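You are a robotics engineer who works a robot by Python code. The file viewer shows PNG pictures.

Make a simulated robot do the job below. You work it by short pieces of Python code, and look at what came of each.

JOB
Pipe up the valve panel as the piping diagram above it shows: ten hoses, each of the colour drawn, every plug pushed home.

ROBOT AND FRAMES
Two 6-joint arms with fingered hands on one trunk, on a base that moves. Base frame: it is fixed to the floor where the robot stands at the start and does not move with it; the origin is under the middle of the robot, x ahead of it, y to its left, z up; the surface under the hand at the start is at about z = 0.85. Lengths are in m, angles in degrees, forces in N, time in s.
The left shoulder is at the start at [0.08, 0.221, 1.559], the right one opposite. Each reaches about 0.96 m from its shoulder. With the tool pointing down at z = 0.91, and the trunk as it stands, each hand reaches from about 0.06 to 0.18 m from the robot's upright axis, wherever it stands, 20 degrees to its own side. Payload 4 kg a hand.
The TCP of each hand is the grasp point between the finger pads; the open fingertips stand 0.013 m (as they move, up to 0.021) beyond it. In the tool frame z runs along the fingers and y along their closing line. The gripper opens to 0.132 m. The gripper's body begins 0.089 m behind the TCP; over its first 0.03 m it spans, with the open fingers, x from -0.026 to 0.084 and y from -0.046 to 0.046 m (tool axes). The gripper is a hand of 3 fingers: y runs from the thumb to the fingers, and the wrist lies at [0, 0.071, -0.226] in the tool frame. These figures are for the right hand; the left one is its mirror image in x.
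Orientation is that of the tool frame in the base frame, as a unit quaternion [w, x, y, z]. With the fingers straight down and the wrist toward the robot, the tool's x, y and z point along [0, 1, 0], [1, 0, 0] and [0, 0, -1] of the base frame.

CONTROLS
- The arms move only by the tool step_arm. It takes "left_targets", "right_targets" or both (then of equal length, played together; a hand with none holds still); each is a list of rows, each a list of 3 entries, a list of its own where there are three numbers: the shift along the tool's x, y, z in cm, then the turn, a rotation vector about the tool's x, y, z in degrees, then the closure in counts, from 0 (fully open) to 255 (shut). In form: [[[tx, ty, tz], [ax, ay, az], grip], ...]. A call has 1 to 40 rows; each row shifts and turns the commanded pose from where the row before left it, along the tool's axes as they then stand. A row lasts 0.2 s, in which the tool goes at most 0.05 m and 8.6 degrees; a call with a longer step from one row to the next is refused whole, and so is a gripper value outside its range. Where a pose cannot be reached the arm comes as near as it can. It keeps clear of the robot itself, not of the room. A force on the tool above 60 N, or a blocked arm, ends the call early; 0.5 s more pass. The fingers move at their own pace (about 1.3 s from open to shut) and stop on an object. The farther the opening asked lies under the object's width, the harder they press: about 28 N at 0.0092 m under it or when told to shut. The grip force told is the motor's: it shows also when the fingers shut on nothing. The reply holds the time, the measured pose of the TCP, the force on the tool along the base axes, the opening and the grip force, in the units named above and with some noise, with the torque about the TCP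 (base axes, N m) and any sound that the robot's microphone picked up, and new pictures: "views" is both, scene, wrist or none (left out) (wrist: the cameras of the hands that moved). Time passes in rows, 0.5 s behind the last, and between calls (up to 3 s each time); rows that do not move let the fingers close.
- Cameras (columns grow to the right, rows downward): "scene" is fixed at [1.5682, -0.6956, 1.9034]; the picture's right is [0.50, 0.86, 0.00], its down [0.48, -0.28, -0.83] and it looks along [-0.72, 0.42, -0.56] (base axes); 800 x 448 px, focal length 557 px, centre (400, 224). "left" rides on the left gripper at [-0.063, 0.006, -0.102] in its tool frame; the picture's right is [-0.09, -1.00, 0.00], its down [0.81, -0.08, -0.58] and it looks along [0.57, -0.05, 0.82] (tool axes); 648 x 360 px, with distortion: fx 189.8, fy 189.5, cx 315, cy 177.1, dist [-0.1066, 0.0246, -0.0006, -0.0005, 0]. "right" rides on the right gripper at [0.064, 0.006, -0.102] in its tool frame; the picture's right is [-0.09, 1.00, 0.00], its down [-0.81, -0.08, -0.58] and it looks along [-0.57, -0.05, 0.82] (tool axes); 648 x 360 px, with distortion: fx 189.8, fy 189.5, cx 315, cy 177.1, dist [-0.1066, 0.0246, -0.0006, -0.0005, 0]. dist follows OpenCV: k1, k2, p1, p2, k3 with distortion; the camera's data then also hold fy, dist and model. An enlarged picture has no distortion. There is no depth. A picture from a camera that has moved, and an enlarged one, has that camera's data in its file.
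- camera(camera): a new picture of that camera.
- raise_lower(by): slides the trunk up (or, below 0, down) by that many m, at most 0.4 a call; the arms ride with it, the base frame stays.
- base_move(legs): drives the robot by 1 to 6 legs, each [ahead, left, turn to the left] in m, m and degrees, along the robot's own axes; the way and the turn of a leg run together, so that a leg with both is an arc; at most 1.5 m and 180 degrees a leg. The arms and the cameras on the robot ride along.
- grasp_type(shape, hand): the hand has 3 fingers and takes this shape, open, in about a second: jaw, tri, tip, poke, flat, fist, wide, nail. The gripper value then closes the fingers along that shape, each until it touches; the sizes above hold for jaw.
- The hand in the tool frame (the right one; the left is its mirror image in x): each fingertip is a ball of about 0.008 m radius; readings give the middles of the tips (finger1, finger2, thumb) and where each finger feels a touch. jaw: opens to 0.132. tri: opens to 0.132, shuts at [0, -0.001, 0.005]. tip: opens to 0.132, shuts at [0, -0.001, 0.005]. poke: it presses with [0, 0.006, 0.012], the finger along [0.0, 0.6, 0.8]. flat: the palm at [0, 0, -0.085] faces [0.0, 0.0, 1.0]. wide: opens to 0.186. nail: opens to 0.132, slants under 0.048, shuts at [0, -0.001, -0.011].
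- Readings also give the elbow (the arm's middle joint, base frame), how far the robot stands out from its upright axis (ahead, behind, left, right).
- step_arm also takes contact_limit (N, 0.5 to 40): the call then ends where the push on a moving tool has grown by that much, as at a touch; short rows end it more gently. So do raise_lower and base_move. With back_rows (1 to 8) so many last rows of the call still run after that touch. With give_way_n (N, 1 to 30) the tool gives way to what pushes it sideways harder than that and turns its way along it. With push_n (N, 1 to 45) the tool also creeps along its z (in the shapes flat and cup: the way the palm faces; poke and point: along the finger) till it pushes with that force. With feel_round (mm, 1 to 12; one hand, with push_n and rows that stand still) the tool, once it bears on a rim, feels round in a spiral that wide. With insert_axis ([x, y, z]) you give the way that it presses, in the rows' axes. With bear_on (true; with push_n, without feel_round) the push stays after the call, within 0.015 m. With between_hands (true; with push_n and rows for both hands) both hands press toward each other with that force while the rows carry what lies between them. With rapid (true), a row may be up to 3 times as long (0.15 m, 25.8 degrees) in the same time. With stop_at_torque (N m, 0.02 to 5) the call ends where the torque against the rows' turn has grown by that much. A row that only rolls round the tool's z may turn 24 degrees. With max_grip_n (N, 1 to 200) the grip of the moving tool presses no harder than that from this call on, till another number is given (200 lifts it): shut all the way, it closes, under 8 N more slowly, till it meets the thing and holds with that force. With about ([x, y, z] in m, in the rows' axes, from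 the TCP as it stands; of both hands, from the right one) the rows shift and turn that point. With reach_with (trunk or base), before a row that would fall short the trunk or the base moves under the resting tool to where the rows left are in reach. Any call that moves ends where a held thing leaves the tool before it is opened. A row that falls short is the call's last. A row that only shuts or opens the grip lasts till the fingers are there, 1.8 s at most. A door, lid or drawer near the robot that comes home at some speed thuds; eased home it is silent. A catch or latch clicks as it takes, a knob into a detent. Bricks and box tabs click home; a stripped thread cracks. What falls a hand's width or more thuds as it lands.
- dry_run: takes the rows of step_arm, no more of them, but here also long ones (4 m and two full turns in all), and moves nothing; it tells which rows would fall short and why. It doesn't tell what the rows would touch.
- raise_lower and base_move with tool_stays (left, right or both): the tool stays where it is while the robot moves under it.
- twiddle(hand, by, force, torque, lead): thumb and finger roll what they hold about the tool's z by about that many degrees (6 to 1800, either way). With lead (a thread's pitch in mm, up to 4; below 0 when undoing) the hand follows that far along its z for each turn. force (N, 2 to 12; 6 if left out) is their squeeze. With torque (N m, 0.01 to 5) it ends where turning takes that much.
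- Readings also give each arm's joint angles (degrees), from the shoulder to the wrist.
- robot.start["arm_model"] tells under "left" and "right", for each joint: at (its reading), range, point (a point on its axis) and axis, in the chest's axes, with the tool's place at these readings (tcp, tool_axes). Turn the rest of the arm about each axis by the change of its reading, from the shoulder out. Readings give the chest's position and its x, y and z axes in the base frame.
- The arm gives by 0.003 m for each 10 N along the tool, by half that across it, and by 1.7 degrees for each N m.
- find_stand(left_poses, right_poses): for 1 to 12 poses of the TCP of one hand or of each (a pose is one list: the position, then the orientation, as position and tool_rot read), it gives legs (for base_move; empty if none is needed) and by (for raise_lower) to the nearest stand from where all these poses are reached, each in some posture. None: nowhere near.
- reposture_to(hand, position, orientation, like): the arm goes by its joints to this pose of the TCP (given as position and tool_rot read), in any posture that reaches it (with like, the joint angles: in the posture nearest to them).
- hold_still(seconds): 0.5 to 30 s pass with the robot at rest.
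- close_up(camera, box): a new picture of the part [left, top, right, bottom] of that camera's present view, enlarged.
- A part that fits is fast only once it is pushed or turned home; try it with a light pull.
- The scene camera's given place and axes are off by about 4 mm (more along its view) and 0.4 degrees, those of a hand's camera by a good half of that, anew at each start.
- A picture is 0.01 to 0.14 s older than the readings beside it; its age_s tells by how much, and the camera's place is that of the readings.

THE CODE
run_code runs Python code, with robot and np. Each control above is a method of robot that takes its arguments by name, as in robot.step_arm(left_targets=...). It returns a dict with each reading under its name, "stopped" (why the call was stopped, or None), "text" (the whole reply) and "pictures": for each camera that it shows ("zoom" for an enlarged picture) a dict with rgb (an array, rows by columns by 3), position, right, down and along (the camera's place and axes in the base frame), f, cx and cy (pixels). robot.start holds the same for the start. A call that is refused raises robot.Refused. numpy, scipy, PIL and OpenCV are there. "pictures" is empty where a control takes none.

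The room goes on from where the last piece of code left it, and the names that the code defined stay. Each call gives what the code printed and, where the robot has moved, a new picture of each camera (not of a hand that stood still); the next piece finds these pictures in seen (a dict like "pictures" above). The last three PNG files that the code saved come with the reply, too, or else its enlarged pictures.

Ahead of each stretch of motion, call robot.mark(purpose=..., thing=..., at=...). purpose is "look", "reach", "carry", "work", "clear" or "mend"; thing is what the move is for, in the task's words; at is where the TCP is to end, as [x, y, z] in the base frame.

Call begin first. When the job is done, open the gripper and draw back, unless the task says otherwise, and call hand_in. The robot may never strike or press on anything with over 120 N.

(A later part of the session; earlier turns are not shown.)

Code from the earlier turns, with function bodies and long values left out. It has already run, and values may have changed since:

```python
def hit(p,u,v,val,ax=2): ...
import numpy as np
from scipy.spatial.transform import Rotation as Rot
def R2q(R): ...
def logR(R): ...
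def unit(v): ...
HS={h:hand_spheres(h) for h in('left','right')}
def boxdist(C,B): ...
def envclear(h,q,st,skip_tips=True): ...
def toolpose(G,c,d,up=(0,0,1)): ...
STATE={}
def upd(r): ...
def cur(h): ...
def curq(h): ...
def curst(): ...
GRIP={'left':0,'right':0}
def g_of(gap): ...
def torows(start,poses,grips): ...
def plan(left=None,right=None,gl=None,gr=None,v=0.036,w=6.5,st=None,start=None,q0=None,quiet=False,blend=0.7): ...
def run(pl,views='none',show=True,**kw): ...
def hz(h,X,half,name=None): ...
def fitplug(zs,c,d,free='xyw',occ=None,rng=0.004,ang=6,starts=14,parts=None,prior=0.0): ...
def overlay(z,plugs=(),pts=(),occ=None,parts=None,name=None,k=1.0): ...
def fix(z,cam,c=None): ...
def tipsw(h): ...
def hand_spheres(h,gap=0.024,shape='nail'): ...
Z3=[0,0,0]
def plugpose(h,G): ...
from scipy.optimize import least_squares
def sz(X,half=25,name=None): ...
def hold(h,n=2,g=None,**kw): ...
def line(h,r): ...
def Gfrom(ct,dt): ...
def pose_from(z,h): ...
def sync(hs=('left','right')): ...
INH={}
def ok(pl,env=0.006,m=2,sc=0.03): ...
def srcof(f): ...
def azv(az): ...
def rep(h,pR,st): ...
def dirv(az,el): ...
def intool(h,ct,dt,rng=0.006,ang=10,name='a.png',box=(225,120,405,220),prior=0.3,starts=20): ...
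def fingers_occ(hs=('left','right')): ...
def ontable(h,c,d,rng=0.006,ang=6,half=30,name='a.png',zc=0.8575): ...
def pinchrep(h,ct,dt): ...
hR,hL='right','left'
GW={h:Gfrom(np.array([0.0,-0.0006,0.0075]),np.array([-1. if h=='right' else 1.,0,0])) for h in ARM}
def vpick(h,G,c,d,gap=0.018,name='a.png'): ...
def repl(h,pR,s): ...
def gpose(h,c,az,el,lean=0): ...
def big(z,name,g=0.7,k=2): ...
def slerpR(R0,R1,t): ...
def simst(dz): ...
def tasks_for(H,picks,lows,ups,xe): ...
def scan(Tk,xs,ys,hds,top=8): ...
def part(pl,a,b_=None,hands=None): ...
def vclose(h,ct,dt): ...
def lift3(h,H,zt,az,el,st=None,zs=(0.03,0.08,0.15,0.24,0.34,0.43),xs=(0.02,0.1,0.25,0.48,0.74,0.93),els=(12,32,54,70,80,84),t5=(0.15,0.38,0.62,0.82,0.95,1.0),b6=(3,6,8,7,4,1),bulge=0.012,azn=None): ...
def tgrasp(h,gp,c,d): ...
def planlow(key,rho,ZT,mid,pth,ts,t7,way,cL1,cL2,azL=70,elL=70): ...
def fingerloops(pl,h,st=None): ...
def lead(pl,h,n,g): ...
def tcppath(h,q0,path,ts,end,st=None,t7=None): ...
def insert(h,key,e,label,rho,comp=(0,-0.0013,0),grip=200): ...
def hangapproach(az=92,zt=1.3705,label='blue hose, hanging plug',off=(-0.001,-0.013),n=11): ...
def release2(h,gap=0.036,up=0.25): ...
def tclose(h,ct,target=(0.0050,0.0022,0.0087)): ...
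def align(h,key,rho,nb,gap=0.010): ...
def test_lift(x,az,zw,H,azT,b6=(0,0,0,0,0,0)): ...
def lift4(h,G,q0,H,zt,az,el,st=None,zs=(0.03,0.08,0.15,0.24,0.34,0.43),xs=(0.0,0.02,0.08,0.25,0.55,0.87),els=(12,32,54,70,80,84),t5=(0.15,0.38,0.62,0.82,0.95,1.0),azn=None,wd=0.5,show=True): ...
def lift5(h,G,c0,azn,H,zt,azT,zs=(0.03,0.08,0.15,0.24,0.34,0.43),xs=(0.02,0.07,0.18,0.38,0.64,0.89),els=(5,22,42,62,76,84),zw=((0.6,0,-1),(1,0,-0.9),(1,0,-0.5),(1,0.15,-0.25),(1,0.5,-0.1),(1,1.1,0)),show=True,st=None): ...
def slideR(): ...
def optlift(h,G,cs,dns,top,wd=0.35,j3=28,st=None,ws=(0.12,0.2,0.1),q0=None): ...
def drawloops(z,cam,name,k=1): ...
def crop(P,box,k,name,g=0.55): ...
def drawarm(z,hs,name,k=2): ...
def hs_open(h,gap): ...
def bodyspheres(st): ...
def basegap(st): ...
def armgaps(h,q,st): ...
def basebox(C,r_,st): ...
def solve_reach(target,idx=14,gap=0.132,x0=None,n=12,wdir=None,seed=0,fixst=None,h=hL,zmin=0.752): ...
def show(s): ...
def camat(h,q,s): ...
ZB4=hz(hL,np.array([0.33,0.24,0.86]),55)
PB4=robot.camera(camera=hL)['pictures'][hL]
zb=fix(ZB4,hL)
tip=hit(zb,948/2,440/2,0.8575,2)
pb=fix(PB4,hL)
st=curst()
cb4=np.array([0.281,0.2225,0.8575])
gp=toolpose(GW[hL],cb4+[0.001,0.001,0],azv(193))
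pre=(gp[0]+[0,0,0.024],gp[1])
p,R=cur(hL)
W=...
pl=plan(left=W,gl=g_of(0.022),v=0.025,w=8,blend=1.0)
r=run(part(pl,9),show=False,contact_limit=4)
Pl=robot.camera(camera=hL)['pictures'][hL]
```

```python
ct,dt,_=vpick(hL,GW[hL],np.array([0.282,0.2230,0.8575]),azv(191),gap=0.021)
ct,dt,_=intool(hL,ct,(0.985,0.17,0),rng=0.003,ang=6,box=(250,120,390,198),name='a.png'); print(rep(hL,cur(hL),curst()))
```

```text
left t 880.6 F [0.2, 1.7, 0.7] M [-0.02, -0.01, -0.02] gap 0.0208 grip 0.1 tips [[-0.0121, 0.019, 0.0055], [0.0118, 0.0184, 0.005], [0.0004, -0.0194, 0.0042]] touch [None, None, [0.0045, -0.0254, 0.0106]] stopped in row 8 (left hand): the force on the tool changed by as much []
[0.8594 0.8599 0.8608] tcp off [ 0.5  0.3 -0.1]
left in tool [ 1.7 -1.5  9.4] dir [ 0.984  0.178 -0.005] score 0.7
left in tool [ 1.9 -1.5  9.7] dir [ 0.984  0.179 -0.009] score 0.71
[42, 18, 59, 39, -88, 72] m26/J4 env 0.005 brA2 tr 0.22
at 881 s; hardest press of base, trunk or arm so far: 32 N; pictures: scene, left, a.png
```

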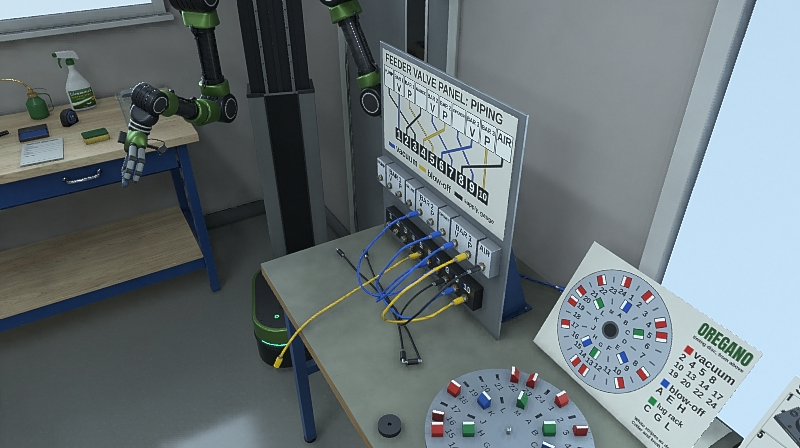

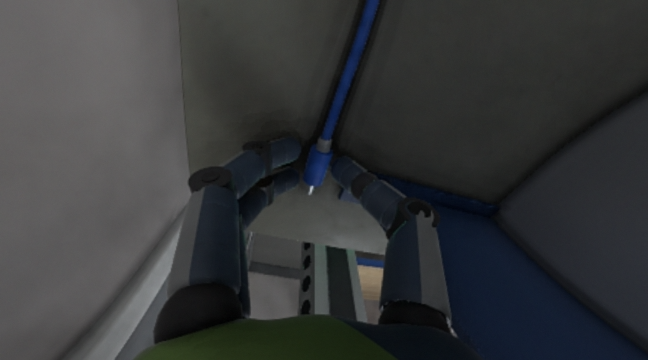

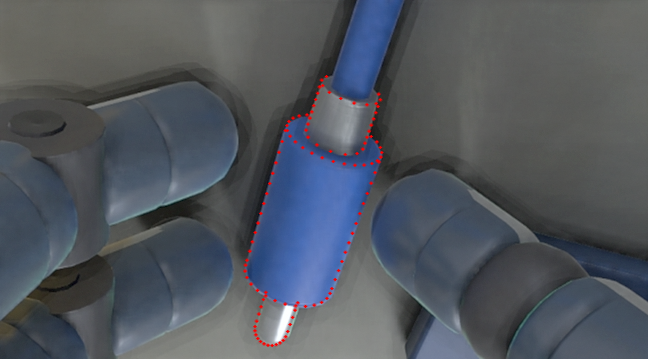

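```python
GRIP[hL]=g_of(0.017); r=upd(robot.step_arm(left_targets=[[[0.03,0.08,0],Z3,GRIP[hL]],[Z3,Z3,GRIP[hL]]]))
r=hold(hL,4,push_n=3); line(hL,r); r=hold(hL,1,255,push_n=3,max_grip_n=7); line(hL,r); sync(); print(tipsw(hL)[:,2])
ct,dt,s_=intool(hL,(0.001,0,0.0075),(1,0.03,0),rng=0.003,ang=6,box=(250,120,390,198),name='a.png'); pinchrep(hL,ct,dt)
INH[hL]=Gfrom(ct-np.array([0.0008,0,0.0014]),dt); HS[hL]=hand_spheres(hL,0.012,'jaw'); st=curst(); c0,d0,_=plugpose(hL,INH[hL]); print(c0,d0)
W=[gpose(hL,c_,a_,e_) for c_,a_,e_ in(((0.279,0.236,0.8625),189,0),((0.255,0.241,0.865),186,0),((0.205,0.232,0.863),184,-3),((0.156,0.222,0.852),183,-9))]
pl=plan(left=W,gl=255,v=0.016,w=4,blend=1.0); print([(int(1e3*envclear(hL,q,st)[0]),envclear(hL,q,st)[2]) for q in pl['QQ'][hL]])
```

```text
left t 882.8 F [-0.54, -0.03, 1.02] M [-0.03, 0.02, 0.01] gap 0.0157 grip 0.8 tips [[-0.0119, 0.0145, 0.0047], [0.0129, 0.015, 0.0044], [-0.0003, -0.0157, 0.004]] touch [None, [0.0126, 0.007, 0.0057], [-0.0001, -0.0164, 0.0129]]  []
left t 883.7 F [0.7, -1.0, 2.3] M [0.0, 0.01, -0.01] gap 0.0131 grip 7.4 tips [[-0.0119, 0.0129, 0.0045], [0.0128, 0.0135, 0.0052], [-0.0003, -0.0144, 0.0032]] touch [[-0.0111, 0.0071, 0.0064], [0.0125, 0.0076, 0.0081], [-0.0002, -0.0066, 0.0055]]  []
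[0.8603 0.8596 0.8617]
left in tool [ 2.2 -1.   8.8] dir [ 1.     0.016 -0.007] score 0.66
f1 axial -13.8 radial [-0.3 14.1 -4.4] 14.8
f2 axial 10.9 radial [-0.3 14.3 -3.5] 14.7
th axial -2.6 radial [  0.2 -13.4  -5.6] 14.5
[0.2806 0.2235 0.8574] [-0.9843 -0.1762  0.0073]
left 11 rows {'margin': (17.9, 6, 'J4'), 'env': (0.005, 8, 29, 'frame'), 'trunk': 0.075, 'jump': 4} end [ 53.  -4.  85.  38. -96.  55.]
arm-arm (0.302, 10)
[(9, 'brA2'), (11, 'brA2'), (11, 'wall'), (11, 'wall'), (14, 'wall'), (17, 'wall'), (16, 'table'), (8, 'frame'), (4, 'frame'), (6, 'frame'), (7, 'frame')]
at 884 s; hardest press of base, trunk or arm so far: 32 N; pictures: scene, left, a.png
```

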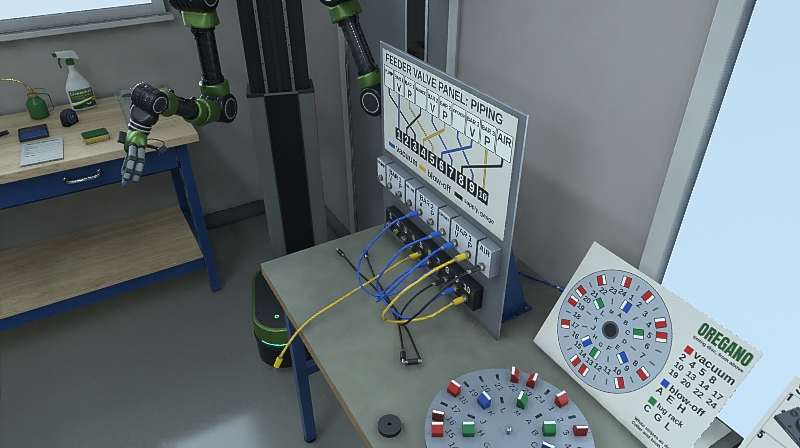

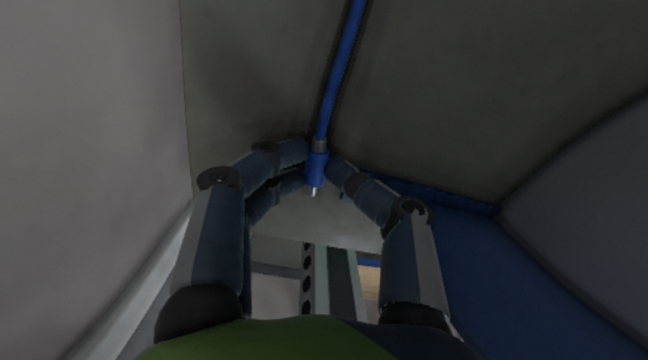

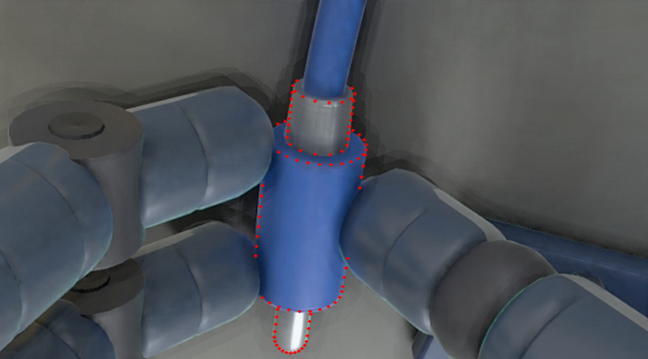

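```python
W=[gpose(hL,c_,a_,e_,l_) for c_,a_,e_,l_ in(((0.279,0.233,0.862),189,0,0),((0.252,0.236,0.864),187,0,-1),((0.205,0.218,0.863),186,-3,-5),((0.156,0.205,0.852),186,-9,-8))]
pl=plan(left=W,gl=255,v=0.016,w=4,blend=1.0); print([(int(1e3*envclear(hL,q,st)[0]),envclear(hL,q,st)[2]) for q in pl['QQ'][hL]]); ok(pl,env=0.005)
robot.mark(purpose='carry',thing='blue hose from behind the panel to the table front',at=[0.21,-0.265,0.862])
r=run(pl,show=False); line(hL,r); sync()
c_,d_,s_=intool(hL,ct,dt,rng=0.004,ang=8,box=(250,120,390,198),name='a.png'); print(plugpose(hL,INH[hL])[:2]); z=sz((0.66,0.28,0.86),25,'b.png')
```

```text
left 11 rows {'margin': (21.5, 4, 'J4'), 'env': (0.009, 0, 17, 'brA2'), 'trunk': 0.045, 'jump': 5} end [ 45.  -9.  91.  33. -87.  64.]
arm-arm (0.277, 10)
[(9, 'brA2'), (9, 'brA2'), (10, 'brA2'), (14, 'brA2'), (19, 'table'), (19, 'table'), (17, 'table'), (14, 'table'), (13, 'table'), (17, 'table'), (19, 'table')]
left t 887.7 F [-0.3, 0.1, -0.4] M [-0.01, -0.02, 0.03] gap 0.0039 grip 4.9 tips [[-0.0126, 0.0095, 0.0052], [0.0123, 0.0067, 0.0042], [0.0003, -0.007, 0.0018]] touch [[-0.0152, 0.0063, 0.0132], None, None] stopped in row 11 (left hand): the held thing left the tool; the comma []
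left in tool [ 3.9 -4.1  9.6] dir [ 0.99  -0.135  0.032] score 0.25
(array([0.1562, 0.2054, 0.8507]), array([-0.9823, -0.1048, -0.1551]))
at 889 s; hardest press of base, trunk or arm so far: 32 N; pictures: scene, left, a.png, b.png
```

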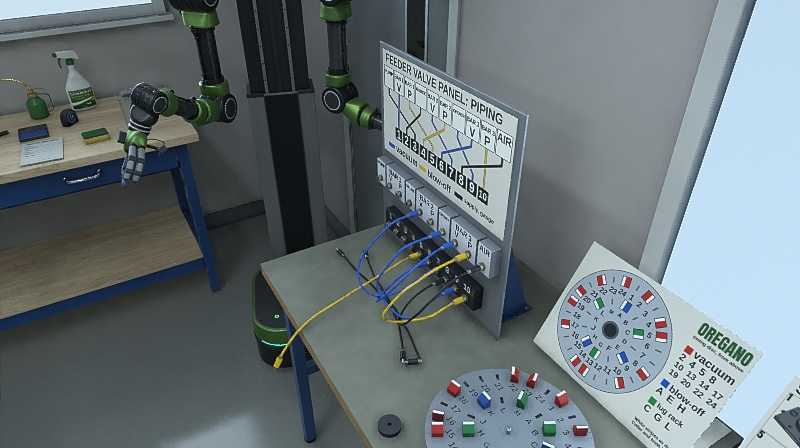

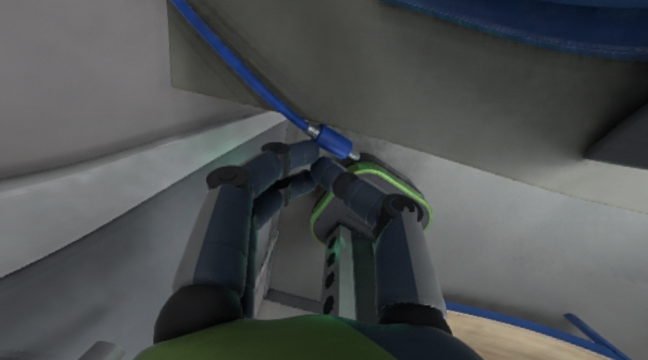

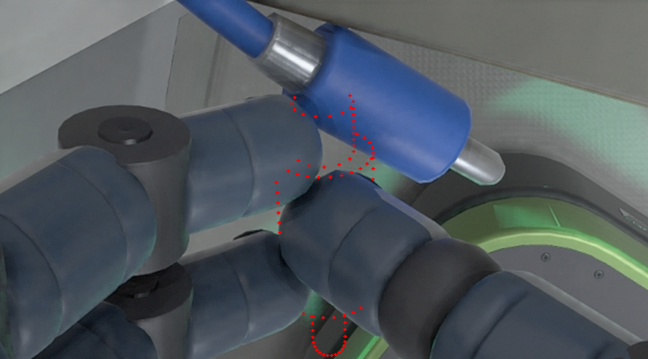

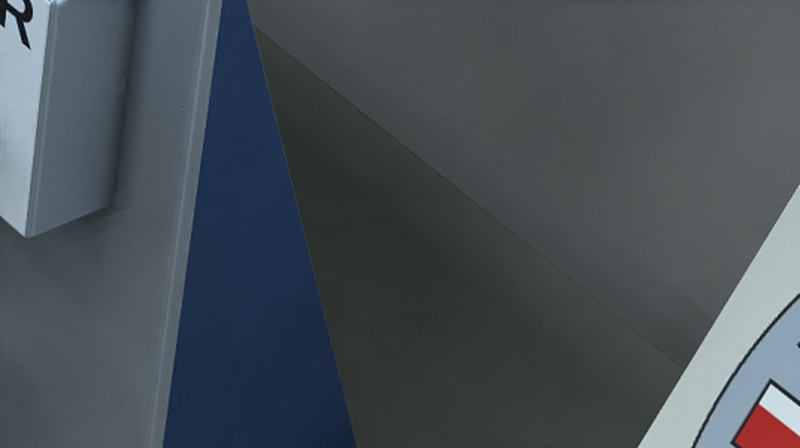

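```python
Z1=robot.close_up(camera=hL,box=[120,0,400,170])['pictures']['zoom']; big(Z1,'a.png',0.5,2); z1=fix(Z1,hL)
Pl=robot.camera(camera=hL)['pictures'][hL]; big(Pl,'c.png',0.5,2); pl_=fix(Pl,hL)
print([hit(pl_,u,v,0.853,2)[:2].round(3).tolist() for u,v in((178,2),(200,28),(235,65),(270,98),(300,122))],hit(pl_,335,141,0.85,2).round(3))
z=robot.close_up(camera='scene',box=[480,200,640,320])['pictures']['zoom']; big(z,'b.png',0.5,1)
print(STATE['left_touch'],STATE['left_contact_force'])
```

```text
[[0.233, 0.305], [0.222, 0.291], [0.207, 0.268], [0.193, 0.243], [0.183, 0.222]] [0.177 0.198 0.85 ]
[[-0.0152, 0.0063, 0.0132], None, None] [-0.3, 0.1, -0.4]
at 889 s; hardest press of base, trunk or arm so far: 32 N; pictures: a.png, c.png, b.png
```

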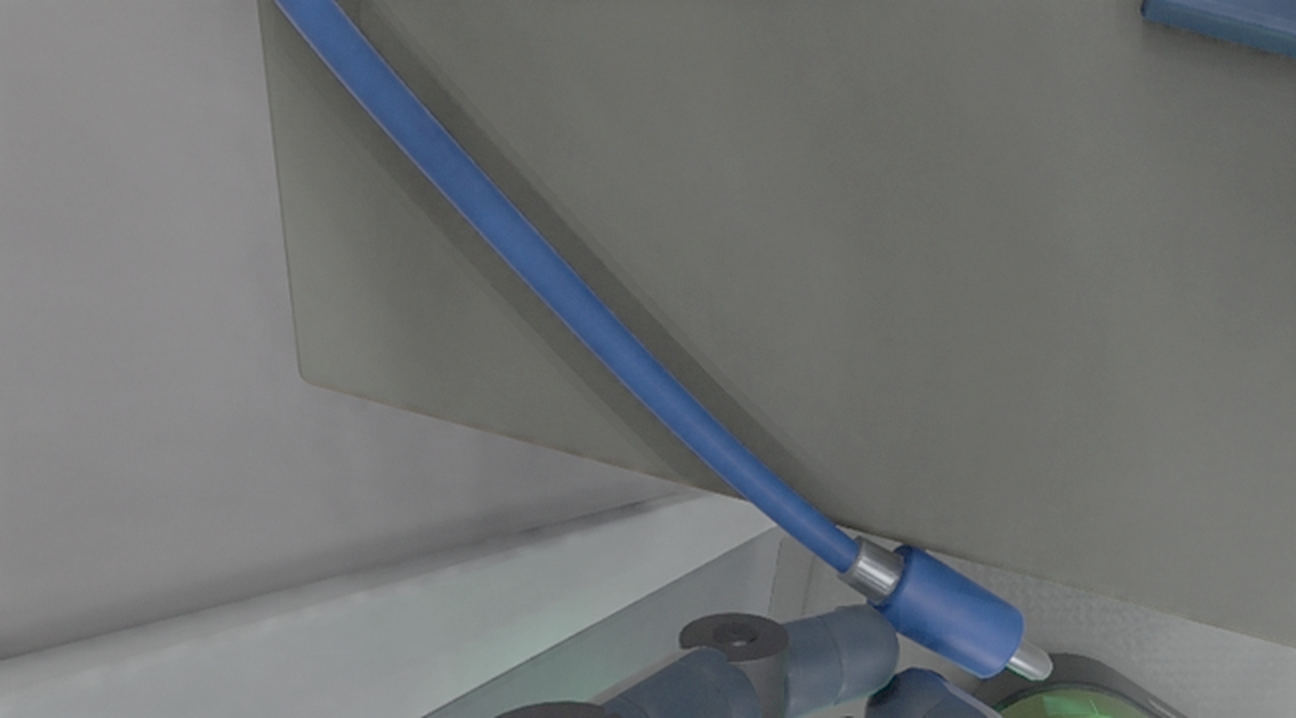

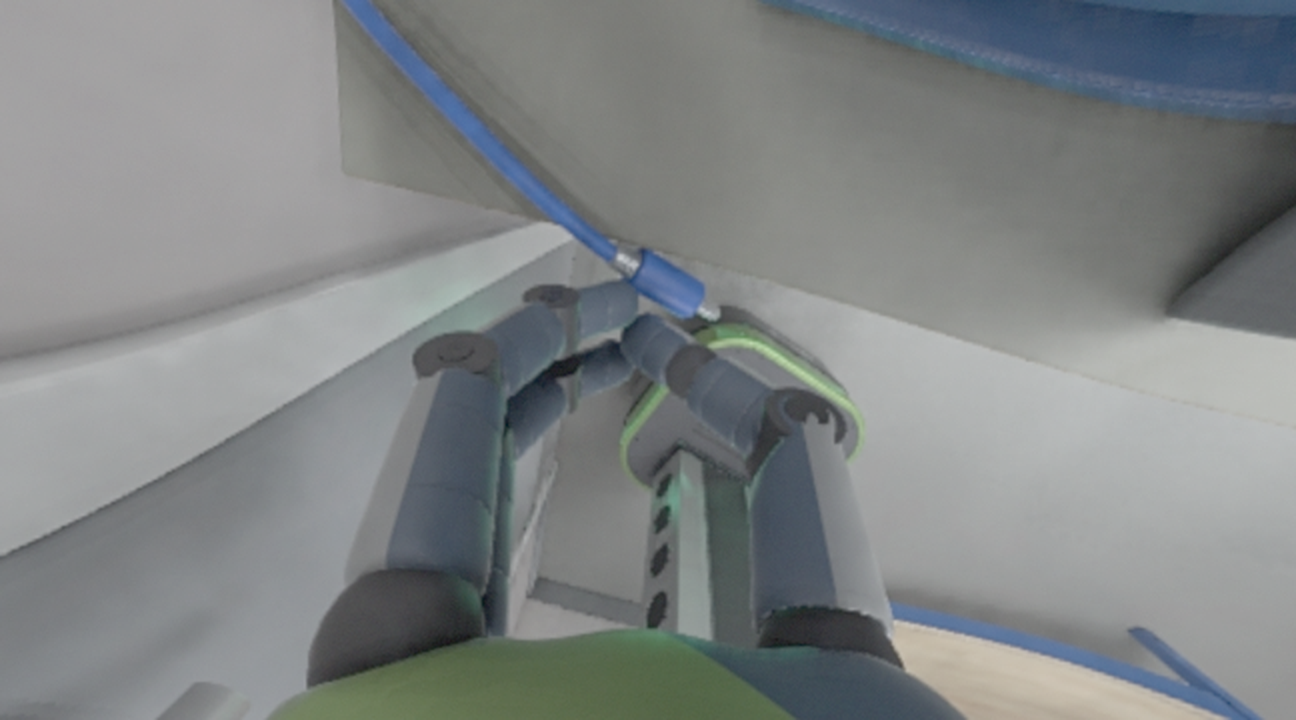

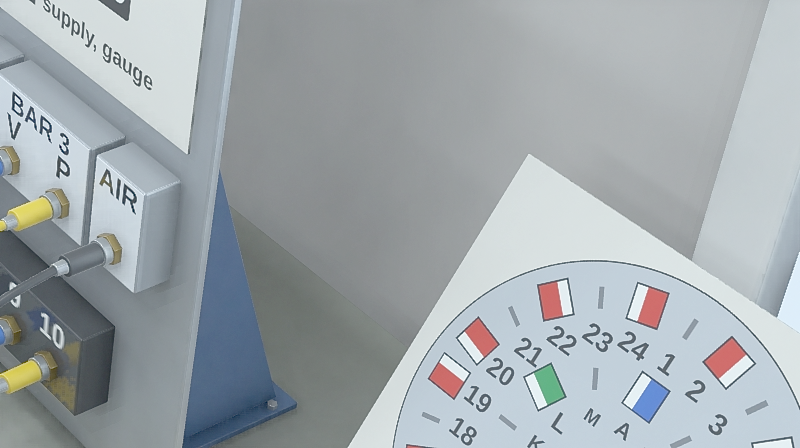

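```python
sync((hL,)); p,R=cur(hL); print(p,R.round(3)); TW=tipsw(hL); print(TW.round(4)); tc=p+R@np.array(STATE['left_touch'][0]); print('touch',tc.round(4))
zraw=robot.close_up(camera=hL,box=[270,105,390,172])['pictures']['zoom']; zq=fix(zraw,hL); occ=fingers_occ((hL,)); big(zraw,'b.png',0.5,2)
out=[]
for z0 in(0.836,0.842,0.848):
    g=hit(pl_,335,141,z0,2); c_,d_,s_=fitplug([zq],g,dirv(245,-25),'xyzwp',occ=occ,rng=0.003,ang=14,starts=30); e=TW[0]-c_; print(c_.round(4),d_.round(3),round(s_,2),'f1 axial',round(e@d_*1e3,1),'radial',((e-d_*(e@d_))*1e3).round(1)); out.append((s_,c_,d_))
s_,cF,dF=max(out,key=lambda t:t[0]); overlay(zq,[(cF,dF)],occ=occ,name='a.png')
print('edge',[hit(z1,u/2,v/2,0.85,2).round(4) for u,v in((305,382),(700,488),(1000,567),(1290,645))])
```

```text
[0.1563 0.2053 0.8584] [[-0.979 -0.143  0.145]
 [-0.12   0.98   0.159]
 [-0.164  0.138 -0.977]]
[[0.1681 0.217  0.8567]
 [0.1439 0.2111 0.8532]
 [0.1573 0.1987 0.8556]]
touch [0.1722 0.2154 0.8489]
[0.173  0.1997 0.8404] [-0.321 -0.883 -0.342] 0.72 f1 axial -19.3 radial [-11.1   0.2   9.8]
[0.173  0.1997 0.8402] [-0.321 -0.884 -0.339] 0.73 f1 axial -19.3 radial [-11.1   0.2  10. ]
[0.173  0.1997 0.8402] [-0.32  -0.884 -0.34 ] 0.74 f1 axial -19.3 radial [-11.1   0.2   9.9]
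edge [array([0.1849, 0.3138, 0.85  ]), array([0.185, 0.245, 0.85 ]), array([0.1853, 0.1932, 0.85  ]), array([0.1853, 0.1433, 0.85  ])]
at 889 s; hardest press of base, trunk or arm so far: 32 N; pictures: b.png, a.png
```

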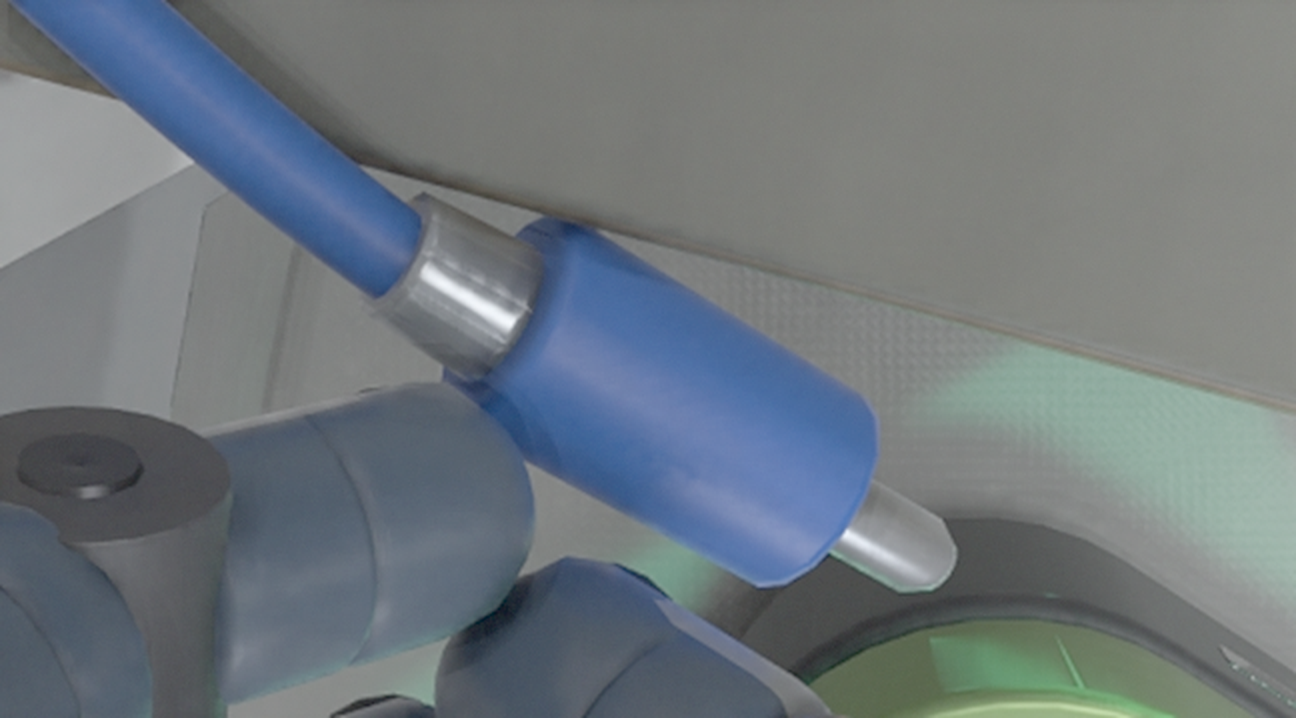

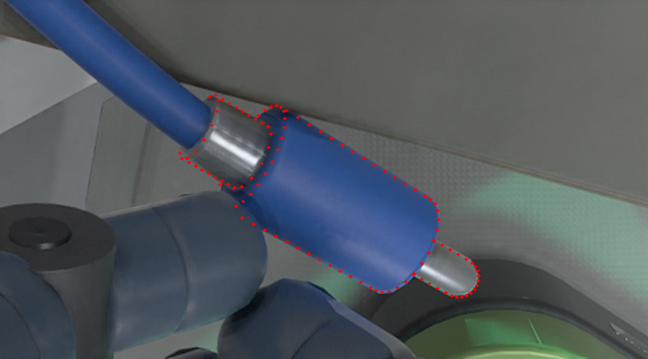

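```python
st=curst(); Cp=np.array([0.1738,0.1997,0.8417]); a_=unit(dF); u_=unit(np.cross([0,0,1.],a_))*-1; w_=unit(np.cross(u_,a_)); w_=w_*np.sign(w_[2]); Fp=np.stack([a_,u_,w_],1); print(Fp.round(3))
def loc(X): return (Fp.T@(np.array(X)-Cp))*1e3
def tipsat(g): return np.array([[-0.012,g/2+0.008,0.005],[0.012,g/2+0.008,0.005],[0,-g/2-0.009,0.004]])
def Apose(phi,psi,r1=12.6,r2=17.0,g=0.018,a1=-18.5):
    s=lambda t:np.sin(np.radians(t)); c=lambda t:np.cos(np.radians(t))
    f1=np.array([a1,r1*s(phi),r1*c(phi)]); f2=np.array([0,r2*s(psi),r2*c(psi)]); f2[0]=a1+np.sqrt(24**2-np.sum((f2-f1)[1:]**2)); x=unit(f2-f1); m=(f1+f2)/2
    def th(k): t=np.array([0,-k*s(psi),-k*c(psi)]); D=t-m; D[0]=-(D[1:]@x[1:])/x[0]; return D
    k=least_squares(lambda k:np.linalg.norm(th(k[0]))-(g*1e3+17),[20.]).x[0]; y=-unit(th(k)); X=Fp@x; Y=Fp@y; R=np.stack([X,Y,np.cross(X,Y)],1)
    F1=Cp+Fp@f1*1e-3; return F1-R@tipsat(g)[0],R,F1
def edgegap(X): return boxdist(np.array([X]),np.array([[0.1852,1,-1,0.312,0.812,0.85]]))[0,0]*1e3-8
HS[hL]=hand_spheres(hL,0.018,'jaw')
for phi,psi in((100,157),(105,152),(110,152),(100,150)):
    p1_,R1_,F1=Apose(phi,psi); T_=p1_+tipsat(0.018)@R1_.T; print(phi,psi,rep(hL,(p1_,R1_),st),'z',R1_[:,2].round(2),'turn',int(np.degrees(np.linalg.norm(logR(R1_@R.T)))),[loc(t).round(1).tolist() for t in T_],[round(edgegap(t),1) for t in T_])
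```

```text
[[-0.32  -0.94  -0.116]
 [-0.884  0.34  -0.319]
 [-0.34  -0.     0.941]]
100 157 none z [ 0.97  0.22 -0.12] turn 85 [[-18.5, 12.4, -2.2], [0.5, 6.6, -15.6], [5.4, -6.9, 18.5]] [np.float64(8.9), np.float64(8.0), np.float64(3.4)]
105 152 [65, -6, 38, 117, -87, -21] m28/J4 env 0.011 table tr 0.06 z [ 0.94  0.22 -0.26] turn 80 [[-18.5, 12.2, -3.3], [2.0, 8.0, -15.0], [3.5, -8.6, 18.1]] [np.float64(8.5), np.float64(9.8), np.float64(2.0)]
110 152 [66, -7, 41, 116, -86, -16] m28/J4 env 0.011 table tr 0.05 z [ 0.94  0.19 -0.29] turn 79 [[-18.5, 11.8, -4.3], [2.6, 8.0, -15.0], [2.7, -8.6, 18.1]] [np.float64(8.1), np.float64(10.0), np.float64(2.0)]
100 150 [63, -8, 42, 118, -84, -22] m31/J4 env 0.011 table tr 0.05 z [ 0.93  0.24 -0.26] turn 79 [[-18.5, 12.4, -2.2], [1.6, 8.5, -14.7], [4.0, -9.2, 17.7]] [np.float64(8.9), np.float64(10.2), np.float64(1.3)]
at 889 s; hardest press of base, trunk or arm so far: 32 N; pictures: none, as the robot has not moved
```

```python
robot.mark(purpose='mend',thing='blue hose plug caught at the table edge: grip it again',at=Cp.tolist())
p,R=cur(hL); F1a=Cp+Fp@np.array([-18.8,13.0*np.sin(np.radians(58)),13.0*np.cos(np.radians(58))])*1e-3; pa=F1a-R@tipsat(0.018)[0]; d_=R.T@(pa-p)*100; print(d_.round(2))
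GRIP[hL]=g_of(0.018)
r=upd(robot.step_arm(left_targets=[[(d_*[1,0.6,1]).tolist(),Z3,GRIP[hL]],[(d_*[0,0.4,0]).tolist(),Z3,GRIP[hL]]])); line(hL,r); sync((hL,))
def lookplug(c0,d0,rng=0.003,ang=8):
    zraw=hz(hL,np.array(c0),34); p,R=pose_from(zraw,hL); STATE['left_position']=p.tolist(); STATE['left_tool_rot']=R2q(R).tolist(); zq=fix(zraw,hL); occ=fingers_occ((hL,))
    c_,d_,s_=fitplug([zq],np.array(c0),d0,'xyzwp',occ=occ,rng=rng,ang=ang,starts=30,prior=0.3); overlay(zq,[(c_,d_)],occ=occ,name='a.png'); big(zraw,'b.png',0.5,1)
    c_=c_+0.0012*unit(zq['position']-c_); u=-unit(np.cross([0,0,1.],d_)); w=np.cross(u,d_); w*=np.sign(w[2]); F=np.stack([d_,u,w],1)
    print('plug',c_.round(4),'az',round(np.degrees(np.arctan2(d_[1],d_[0]))%360,1),'el',round(np.degrees(np.arcsin(d_[2])),1),round(s_,2),'tips a,u,w',[((t-c_)@F*1e3).round(1).tolist() for t in tipsw(hL)],'edge',[round(edgegap(t),1) for t in tipsw(hL)]); return c_,d_,F,s_
c_,d_,F_,s_=lookplug(Cp,a_)
```

```text
[-0.09 -0.7   0.25]
left t 890.2 F [0.9, 0.5, 1.0] M [-0.03, -0.03, 0.0] gap 0.0187 grip 0.0 tips [[-0.0121, 0.0171, 0.0047], [0.012, 0.0172, 0.0055], [-0.0008, -0.0173, 0.0033]] touch None  []
plug [0.1715 0.1989 0.8397] az 246.0 el -21.5 0.72 tips a,u,w [[-19.7, 10.1, 7.8], [-6.9, 30.5, 7.8], [14.6, 1.6, 15.8]] edge [np.float64(9.1), np.float64(32.1), np.float64(15.0)]
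at 891 s; hardest press of base, trunk or arm so far: 32 N; pictures: scene, left, a.png, b.png
```

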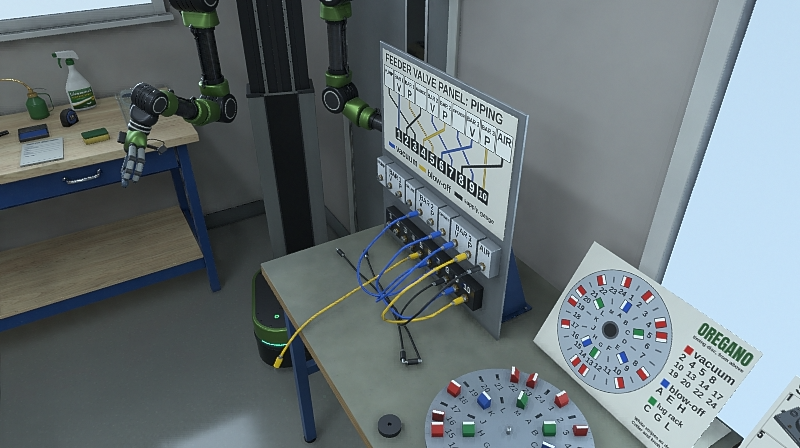

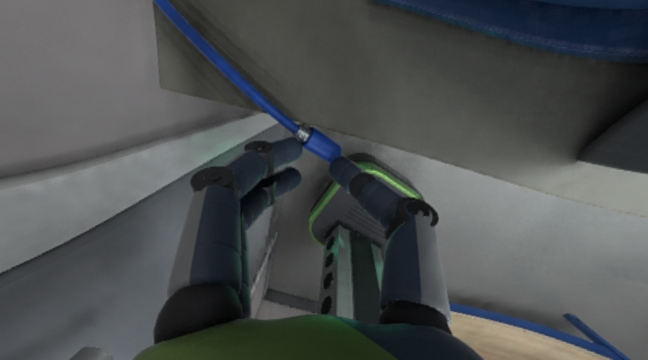

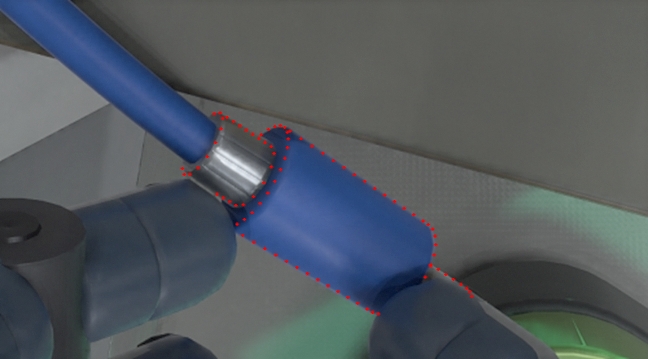

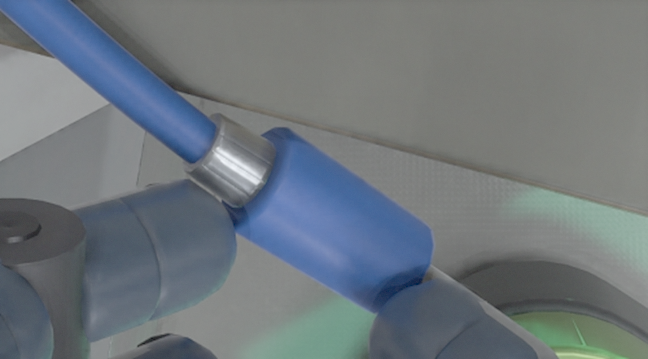

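```python
def rollto(frac,phi,psi=147,phiE=103,r1=12.6,a1=-19.3,wmax=6.0,go=True):
    sync((hL,)); p,R=cur(hL); st=curst(); f1t=np.array(STATE['left_fingertips'][0])*0+tipsat(0.018)[0]; F0=p+R@f1t; l0=loc(F0); ph0=np.degrees(np.arctan2(l0[1],l0[2])); r0=np.hypot(*l0[1:])
    pE,RE,_=Apose(phiE,psi,a1=a1); RT=slerpR(R,RE,frac); n=int(np.ceil(np.degrees(np.linalg.norm(logR(RT@R.T)))/wmax))+1; poses=[]; info=[]
    for t in (lambda s:0.35*s+0.65*(3*s**2-2*s**3))(np.arange(1,n+1)/n):
        ph=np.radians(ph0+(phi-ph0)*t); rr=r0+(r1-r0)*t; F=Cp+Fp@np.array([l0[0]+(a1-l0[0])*t,rr*np.sin(ph),rr*np.cos(ph)])*1e-3; Rt=slerpR(R,RT,t); pt=F-Rt@f1t; poses.append((pt,Rt))
        T_=pt+tipsat(0.018)@Rt.T; info.append([round(float(np.hypot(*loc(x)[1:])),1) for x in T_[1:]]+[round(float(edgegap(T_[0])),1),round(float(edgegap(T_[2])),1)])
    print('f2,thumb radial; f1,thumb edge',info); print(rep(hL,poses[-1],st)); rows=torows((p,R),poses,[GRIP[hL]]*n)
    t_=robot.dry_run(left_targets=rows)['text']; assert t_.startswith('every row'),t_
    assert min(min(i[:2]) for i in info)>15.8 and min(i[3] for i in info)>0.5
    if go: r=upd(robot.step_arm(left_targets=rows)); line(hL,r); sync((hL,))
Cp,Fp=c_,F_
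rollto(1.0,103,go=False)
```

```text
f2,thumb radial; f1,thumb edge [[31.1, 15.1, 9.2, 14.9], [30.5, 14.8, 9.3, 13.9], [29.6, 14.6, 9.4, 12.7], [28.5, 14.5, 9.6, 11.2], [27.1, 14.7, 9.7, 9.5], [25.6, 15.1, 9.9, 7.9], [24.0, 15.7, 10.0, 6.2], [22.5, 16.5, 10.0, 4.7], [21.0, 17.3, 9.9, 3.4], [19.7, 18.1, 9.8, 2.4], [18.6, 18.7, 9.6, 1.7], [17.8, 19.3, 9.4, 1.4], [17.3, 19.7, 9.3, 1.3], [17.0, 20.0, 9.1, 1.3]]
[67, -10, 48, 110, -83, -15] m32/J4 env 0.009 table tr 0.04
Traceback (most recent call last):
  File "code476", line 12, in <module>
    rollto(1.0,103,go=False)
    ~~~~~~^^^^^^^^^^^^^^^^^^
  File "code476", line 9, in rollto
    assert min(min(i[:2]) for i in info)>15.8 and min(i[3] for i in info)>0.5
           ^^^^^^^^^^^^^^^^^^^^^^^^^^^^^^^^^^^^^^^^^^^^^^^^^^^^^^^^^^^^^^^^^^
AssertionError
at 891 s; hardest press of base, trunk or arm so far: 32 N; pictures: scene
```

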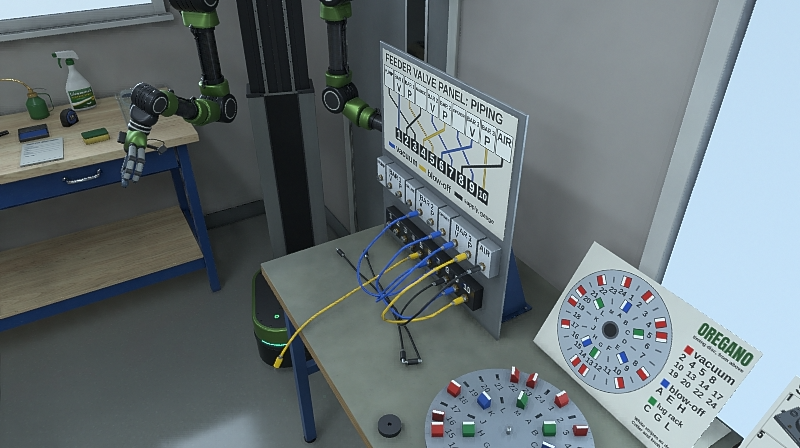

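```python
exec(srcof(rollto).replace('>15.8','>15.0'))
rollto(0.5,63)
c_,d_,F_,s_=lookplug(Cp,Fp[:,0])
```

```text
f2,thumb radial; f1,thumb edge [[31.0, 15.3, 9.1, 14.8], [30.1, 15.3, 9.2, 13.5], [28.9, 15.6, 9.3, 12.0], [27.4, 16.1, 9.3, 10.3], [25.9, 16.9, 9.4, 8.7], [24.4, 17.8, 9.5, 7.3], [23.2, 18.6, 9.5, 6.4], [22.4, 19.0, 9.6, 5.9]]
[60, -18, 85, 68, -70, 30] m45/J4 env 0.012 table tr -0.02
left t 893.5 F [0.2, 0.8, 1.0] M [0.02, 0.03, 0.04] gap 0.0188 grip 0.1 tips [[-0.0121, 0.0171, 0.0047], [0.012, 0.0172, 0.0055], [-0.0008, -0.0173, 0.0033]] touch [[-0.0094, 0.0106, 0.0093], None, None]  []
plug [0.1741 0.1967 0.842 ] az 246.8 el -20.1 0.74 tips a,u,w [[-19.3, 12.4, 4.7], [0.1, 23.4, -4.6], [10.1, -5.3, 16.3]] edge [np.float64(8.3), np.float64(24.0), np.float64(4.8)]
at 894 s; hardest press of base, trunk or arm so far: 32 N; pictures: scene, left, a.png, b.png
```

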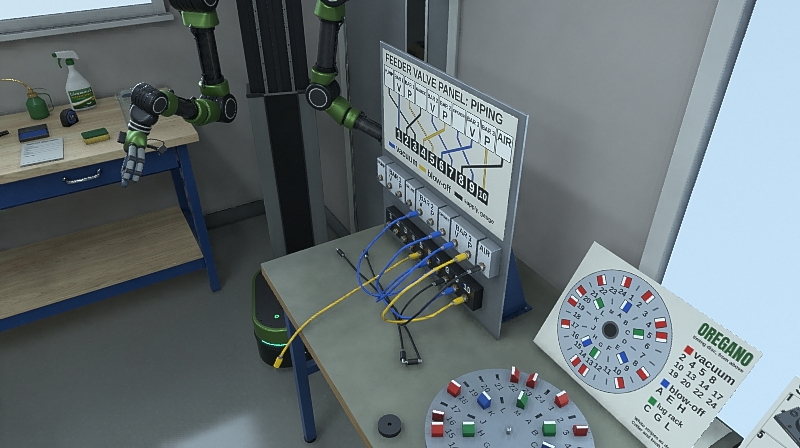

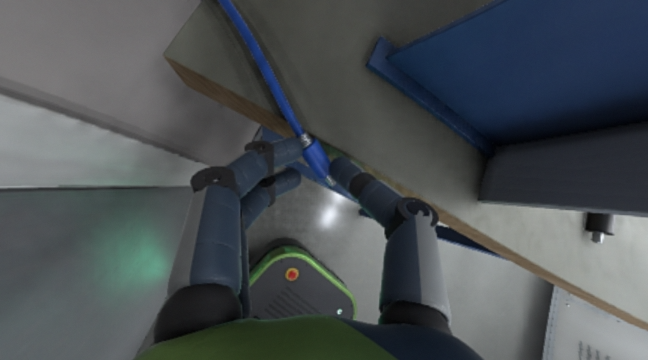

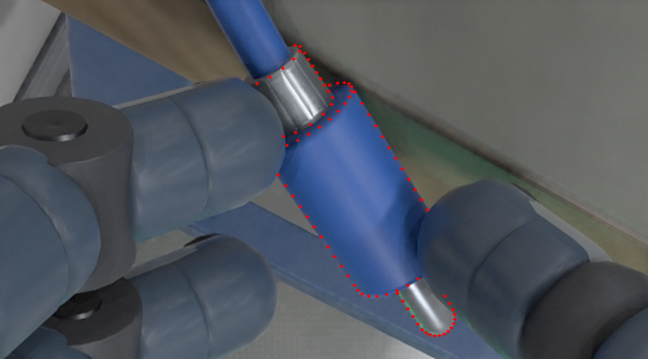

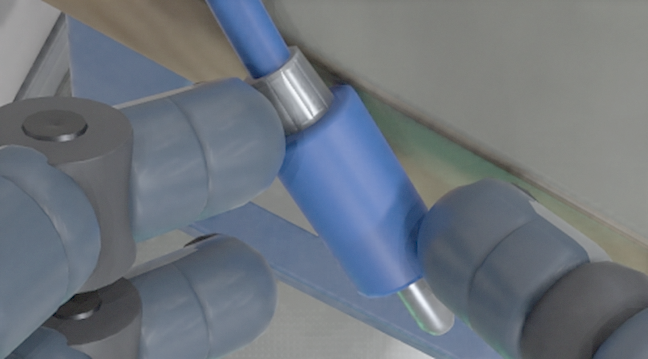

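```python
Cp,Fp=c_,F_
rollto(1.0,101,psi=151,phiE=101,r1=12.9,a1=-19.0)
c_,d_,F_,s_=lookplug(Cp,Fp[:,0])
```

```text
f2,thumb radial; f1,thumb edge [[23.3, 16.9, 8.1, 4.0], [22.3, 17.2, 8.1, 3.3], [21.1, 17.7, 8.1, 2.7], [19.9, 18.2, 8.0, 2.2], [18.8, 18.7, 7.9, 1.9], [18.0, 19.2, 7.7, 1.9], [17.4, 19.6, 7.5, 2.1], [17.2, 19.8, 7.3, 2.2]]
[67, -5, 38, 113, -88, -22] m26/J4 env 0.011 table tr 0.06
left t 895.7 F [-1.2, 0.7, 0.5] M [0.01, 0.04, -0.03] gap 0.0158 grip 0.0 tips [[-0.0129, 0.0161, 0.0054], [0.012, 0.0172, 0.0055], [0.0, -0.018, 0.0053]] touch None  []
plug [0.1721 0.197  0.8465] az 247.8 el -17.9 0.68 tips a,u,w [[-18.9, 12.2, -4.0], [0.9, 8.7, -18.6], [4.8, -9.0, 13.9]] edge [np.float64(9.0), np.float64(11.3), np.float64(3.5)]
at 896 s; hardest press of base, trunk or arm so far: 32 N; pictures: scene, left, a.png, b.png
```

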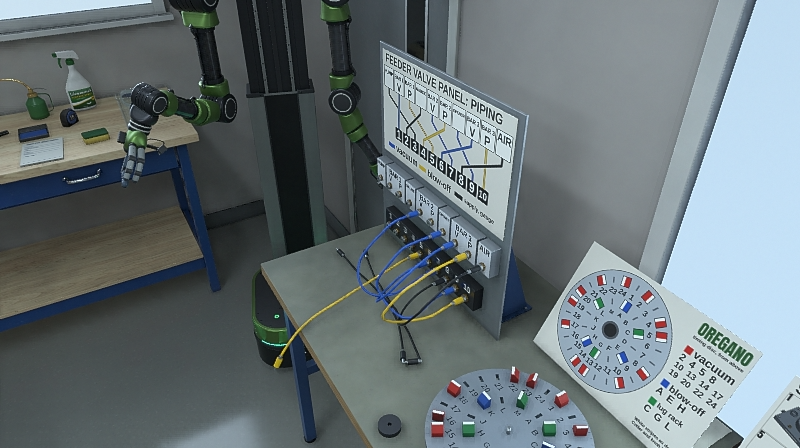

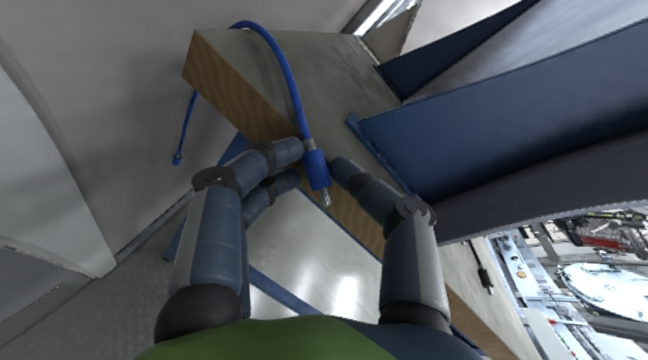

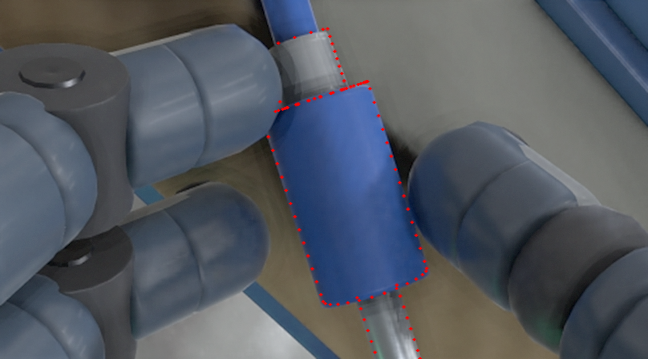

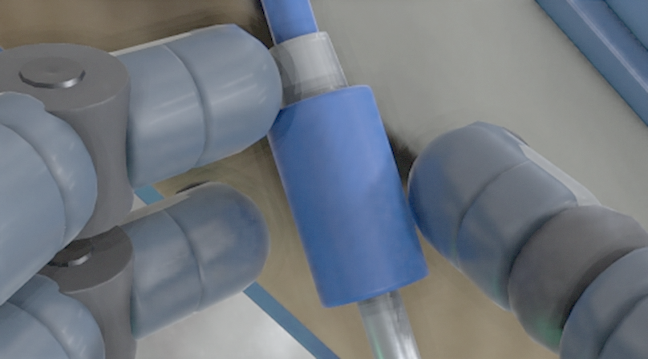

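```python
Cp,Fp=c_,F_; p,R=cur(hL); st=curst(); print('in tool',(R.T@(Cp-p)*1e3).round(1),(R.T@Fp[:,0]).round(2))
th=np.radians(38); Y=Fp@np.array([0,np.sin(th),-np.cos(th)]); X=Fp[:,0]; RE=np.stack([X,Y,np.cross(X,Y)],1); RE=RE@Rot.from_rotvec([0,0,np.radians(5)]).as_matrix()
ctE=np.array([0.0055,0.0008,0.0042]); pE=Cp-RE@ctE; print(rep(hL,(pE,RE),st),np.degrees(np.linalg.norm(logR(RE@R.T))))
ct0=R.T@(Cp-p); poses=[]; gs=[0.018]*5+[0.0145]
for t,g in zip((0.17,0.38,0.6,0.8,0.94,1),gs):
    Rt=slerpR(R,RE,t); pt=Cp-Rt@(ct0+(ctE-ct0)*t); poses.append((pt,Rt)); T_=pt+tipsat(g)@Rt.T; print([[round(loc(x)[0],1),round(float(np.hypot(*loc(x)[1:])),1)] for x in T_],round(edgegap(T_[0]),1),round(edgegap(T_[2]),1))
rows=torows((p,R),poses,[g_of(g) for g in gs]); print(robot.dry_run(left_targets=rows)['text'][:60])
```

```text
in tool [ 2.3 -0.9  5.5] [ 0.82 -0.38 -0.43]
[71, -11, 63, 97, -82, 30] m32/J4 env 0.011 table tr 0.03 32.872736369946075
[[np.float64(-18.7), 13.5], [np.float64(2.1), 19.8], [np.float64(3.8), 17.2]] 8.8 4.8
[[np.float64(-19.0), 13.3], [np.float64(3.1), 19.0], [np.float64(1.9), 18.0]] 7.7 4.9
[[np.float64(-19.2), 13.5], [np.float64(3.9), 18.2], [np.float64(-0.2), 18.6]] 6.5 4.8
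[[np.float64(-19.1), 13.9], [np.float64(4.5), 17.4], [np.float64(-2.0), 19.0]] 5.6 4.7
[[np.float64(-18.9), 14.4], [np.float64(4.9), 16.9], [np.float64(-3.3), 19.2]] 4.9 4.5
[[np.float64(-18.7), 12.9], [np.float64(5.2), 15.0], [np.float64(-4.0), 17.5]] 3.9 3.4
every row is in reach
left fingertips at the last pose, as n
at 896 s; hardest press of base, trunk or arm so far: 32 N; pictures: scene
```

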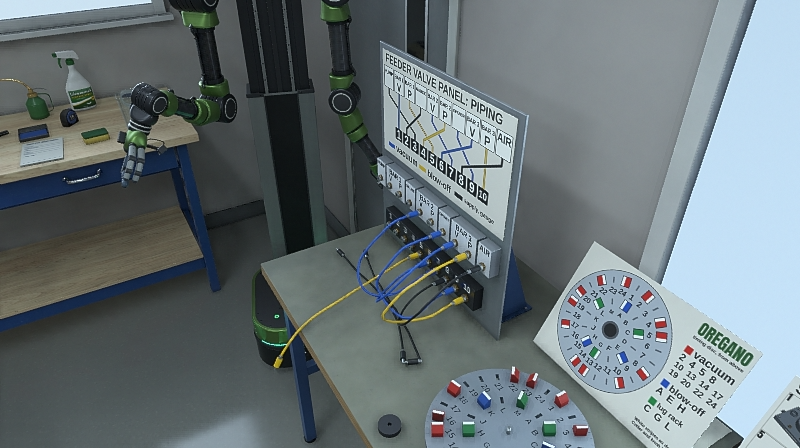

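```python
GRIP[hL]=255; r=upd(robot.step_arm(left_targets=rows+[[Z3,Z3,255],[Z3,Z3,255]],max_grip_n=10)); line(hL,r); sync()
ct,dt,s_=intool(hL,(0.0055,0,0.0055),(1,0,0),rng=0.004,ang=10,box=(250,120,390,205),name='a.png'); pinchrep(hL,ct,dt)
INH[hL]=Gfrom(ct-np.array([0.0008,0,0.0014]),dt); HS[hL]=hand_spheres(hL,0.011,'jaw'); c0,d0,_=plugpose(hL,INH[hL]); print(c0,d0,curq(hL).round())
Pl=robot.camera(camera=hL)['pictures'][hL]; big(Pl,'c.png',0.6,2)
```

```text
left t 898.4 F [-0.26, 0.08, 0.41] M [-0.01, 0.0, 0.04] gap 0.0105 grip 10.0 tips [[-0.0117, 0.0133, 0.0056], [0.012, 0.0125, 0.0049], [0.0003, -0.0105, 0.0028]] touch [[-0.0113, 0.0098, 0.0056], [0.0111, 0.0064, 0.0037], [0.0009, -0.006, 0.0022]]  []
left in tool [5.8 1.5 0.8] dir [ 0.991 -0.106 -0.086] score 0.6
f1 axial -19.0 radial [1.3 9.8 3.2] 10.4
f2 axial 4.6 radial [ 1.6 11.5  4.5] 12.5
th axial -4.4 radial [ -1.2 -12.4   1.6] 12.6
[0.1691 0.1987 0.849 ] [-0.4177 -0.8762 -0.2404] [ 73. -11.  62.  96. -83.  30.]
at 899 s; hardest press of base, trunk or arm so far: 32 N; pictures: scene, left, a.png, c.png
```

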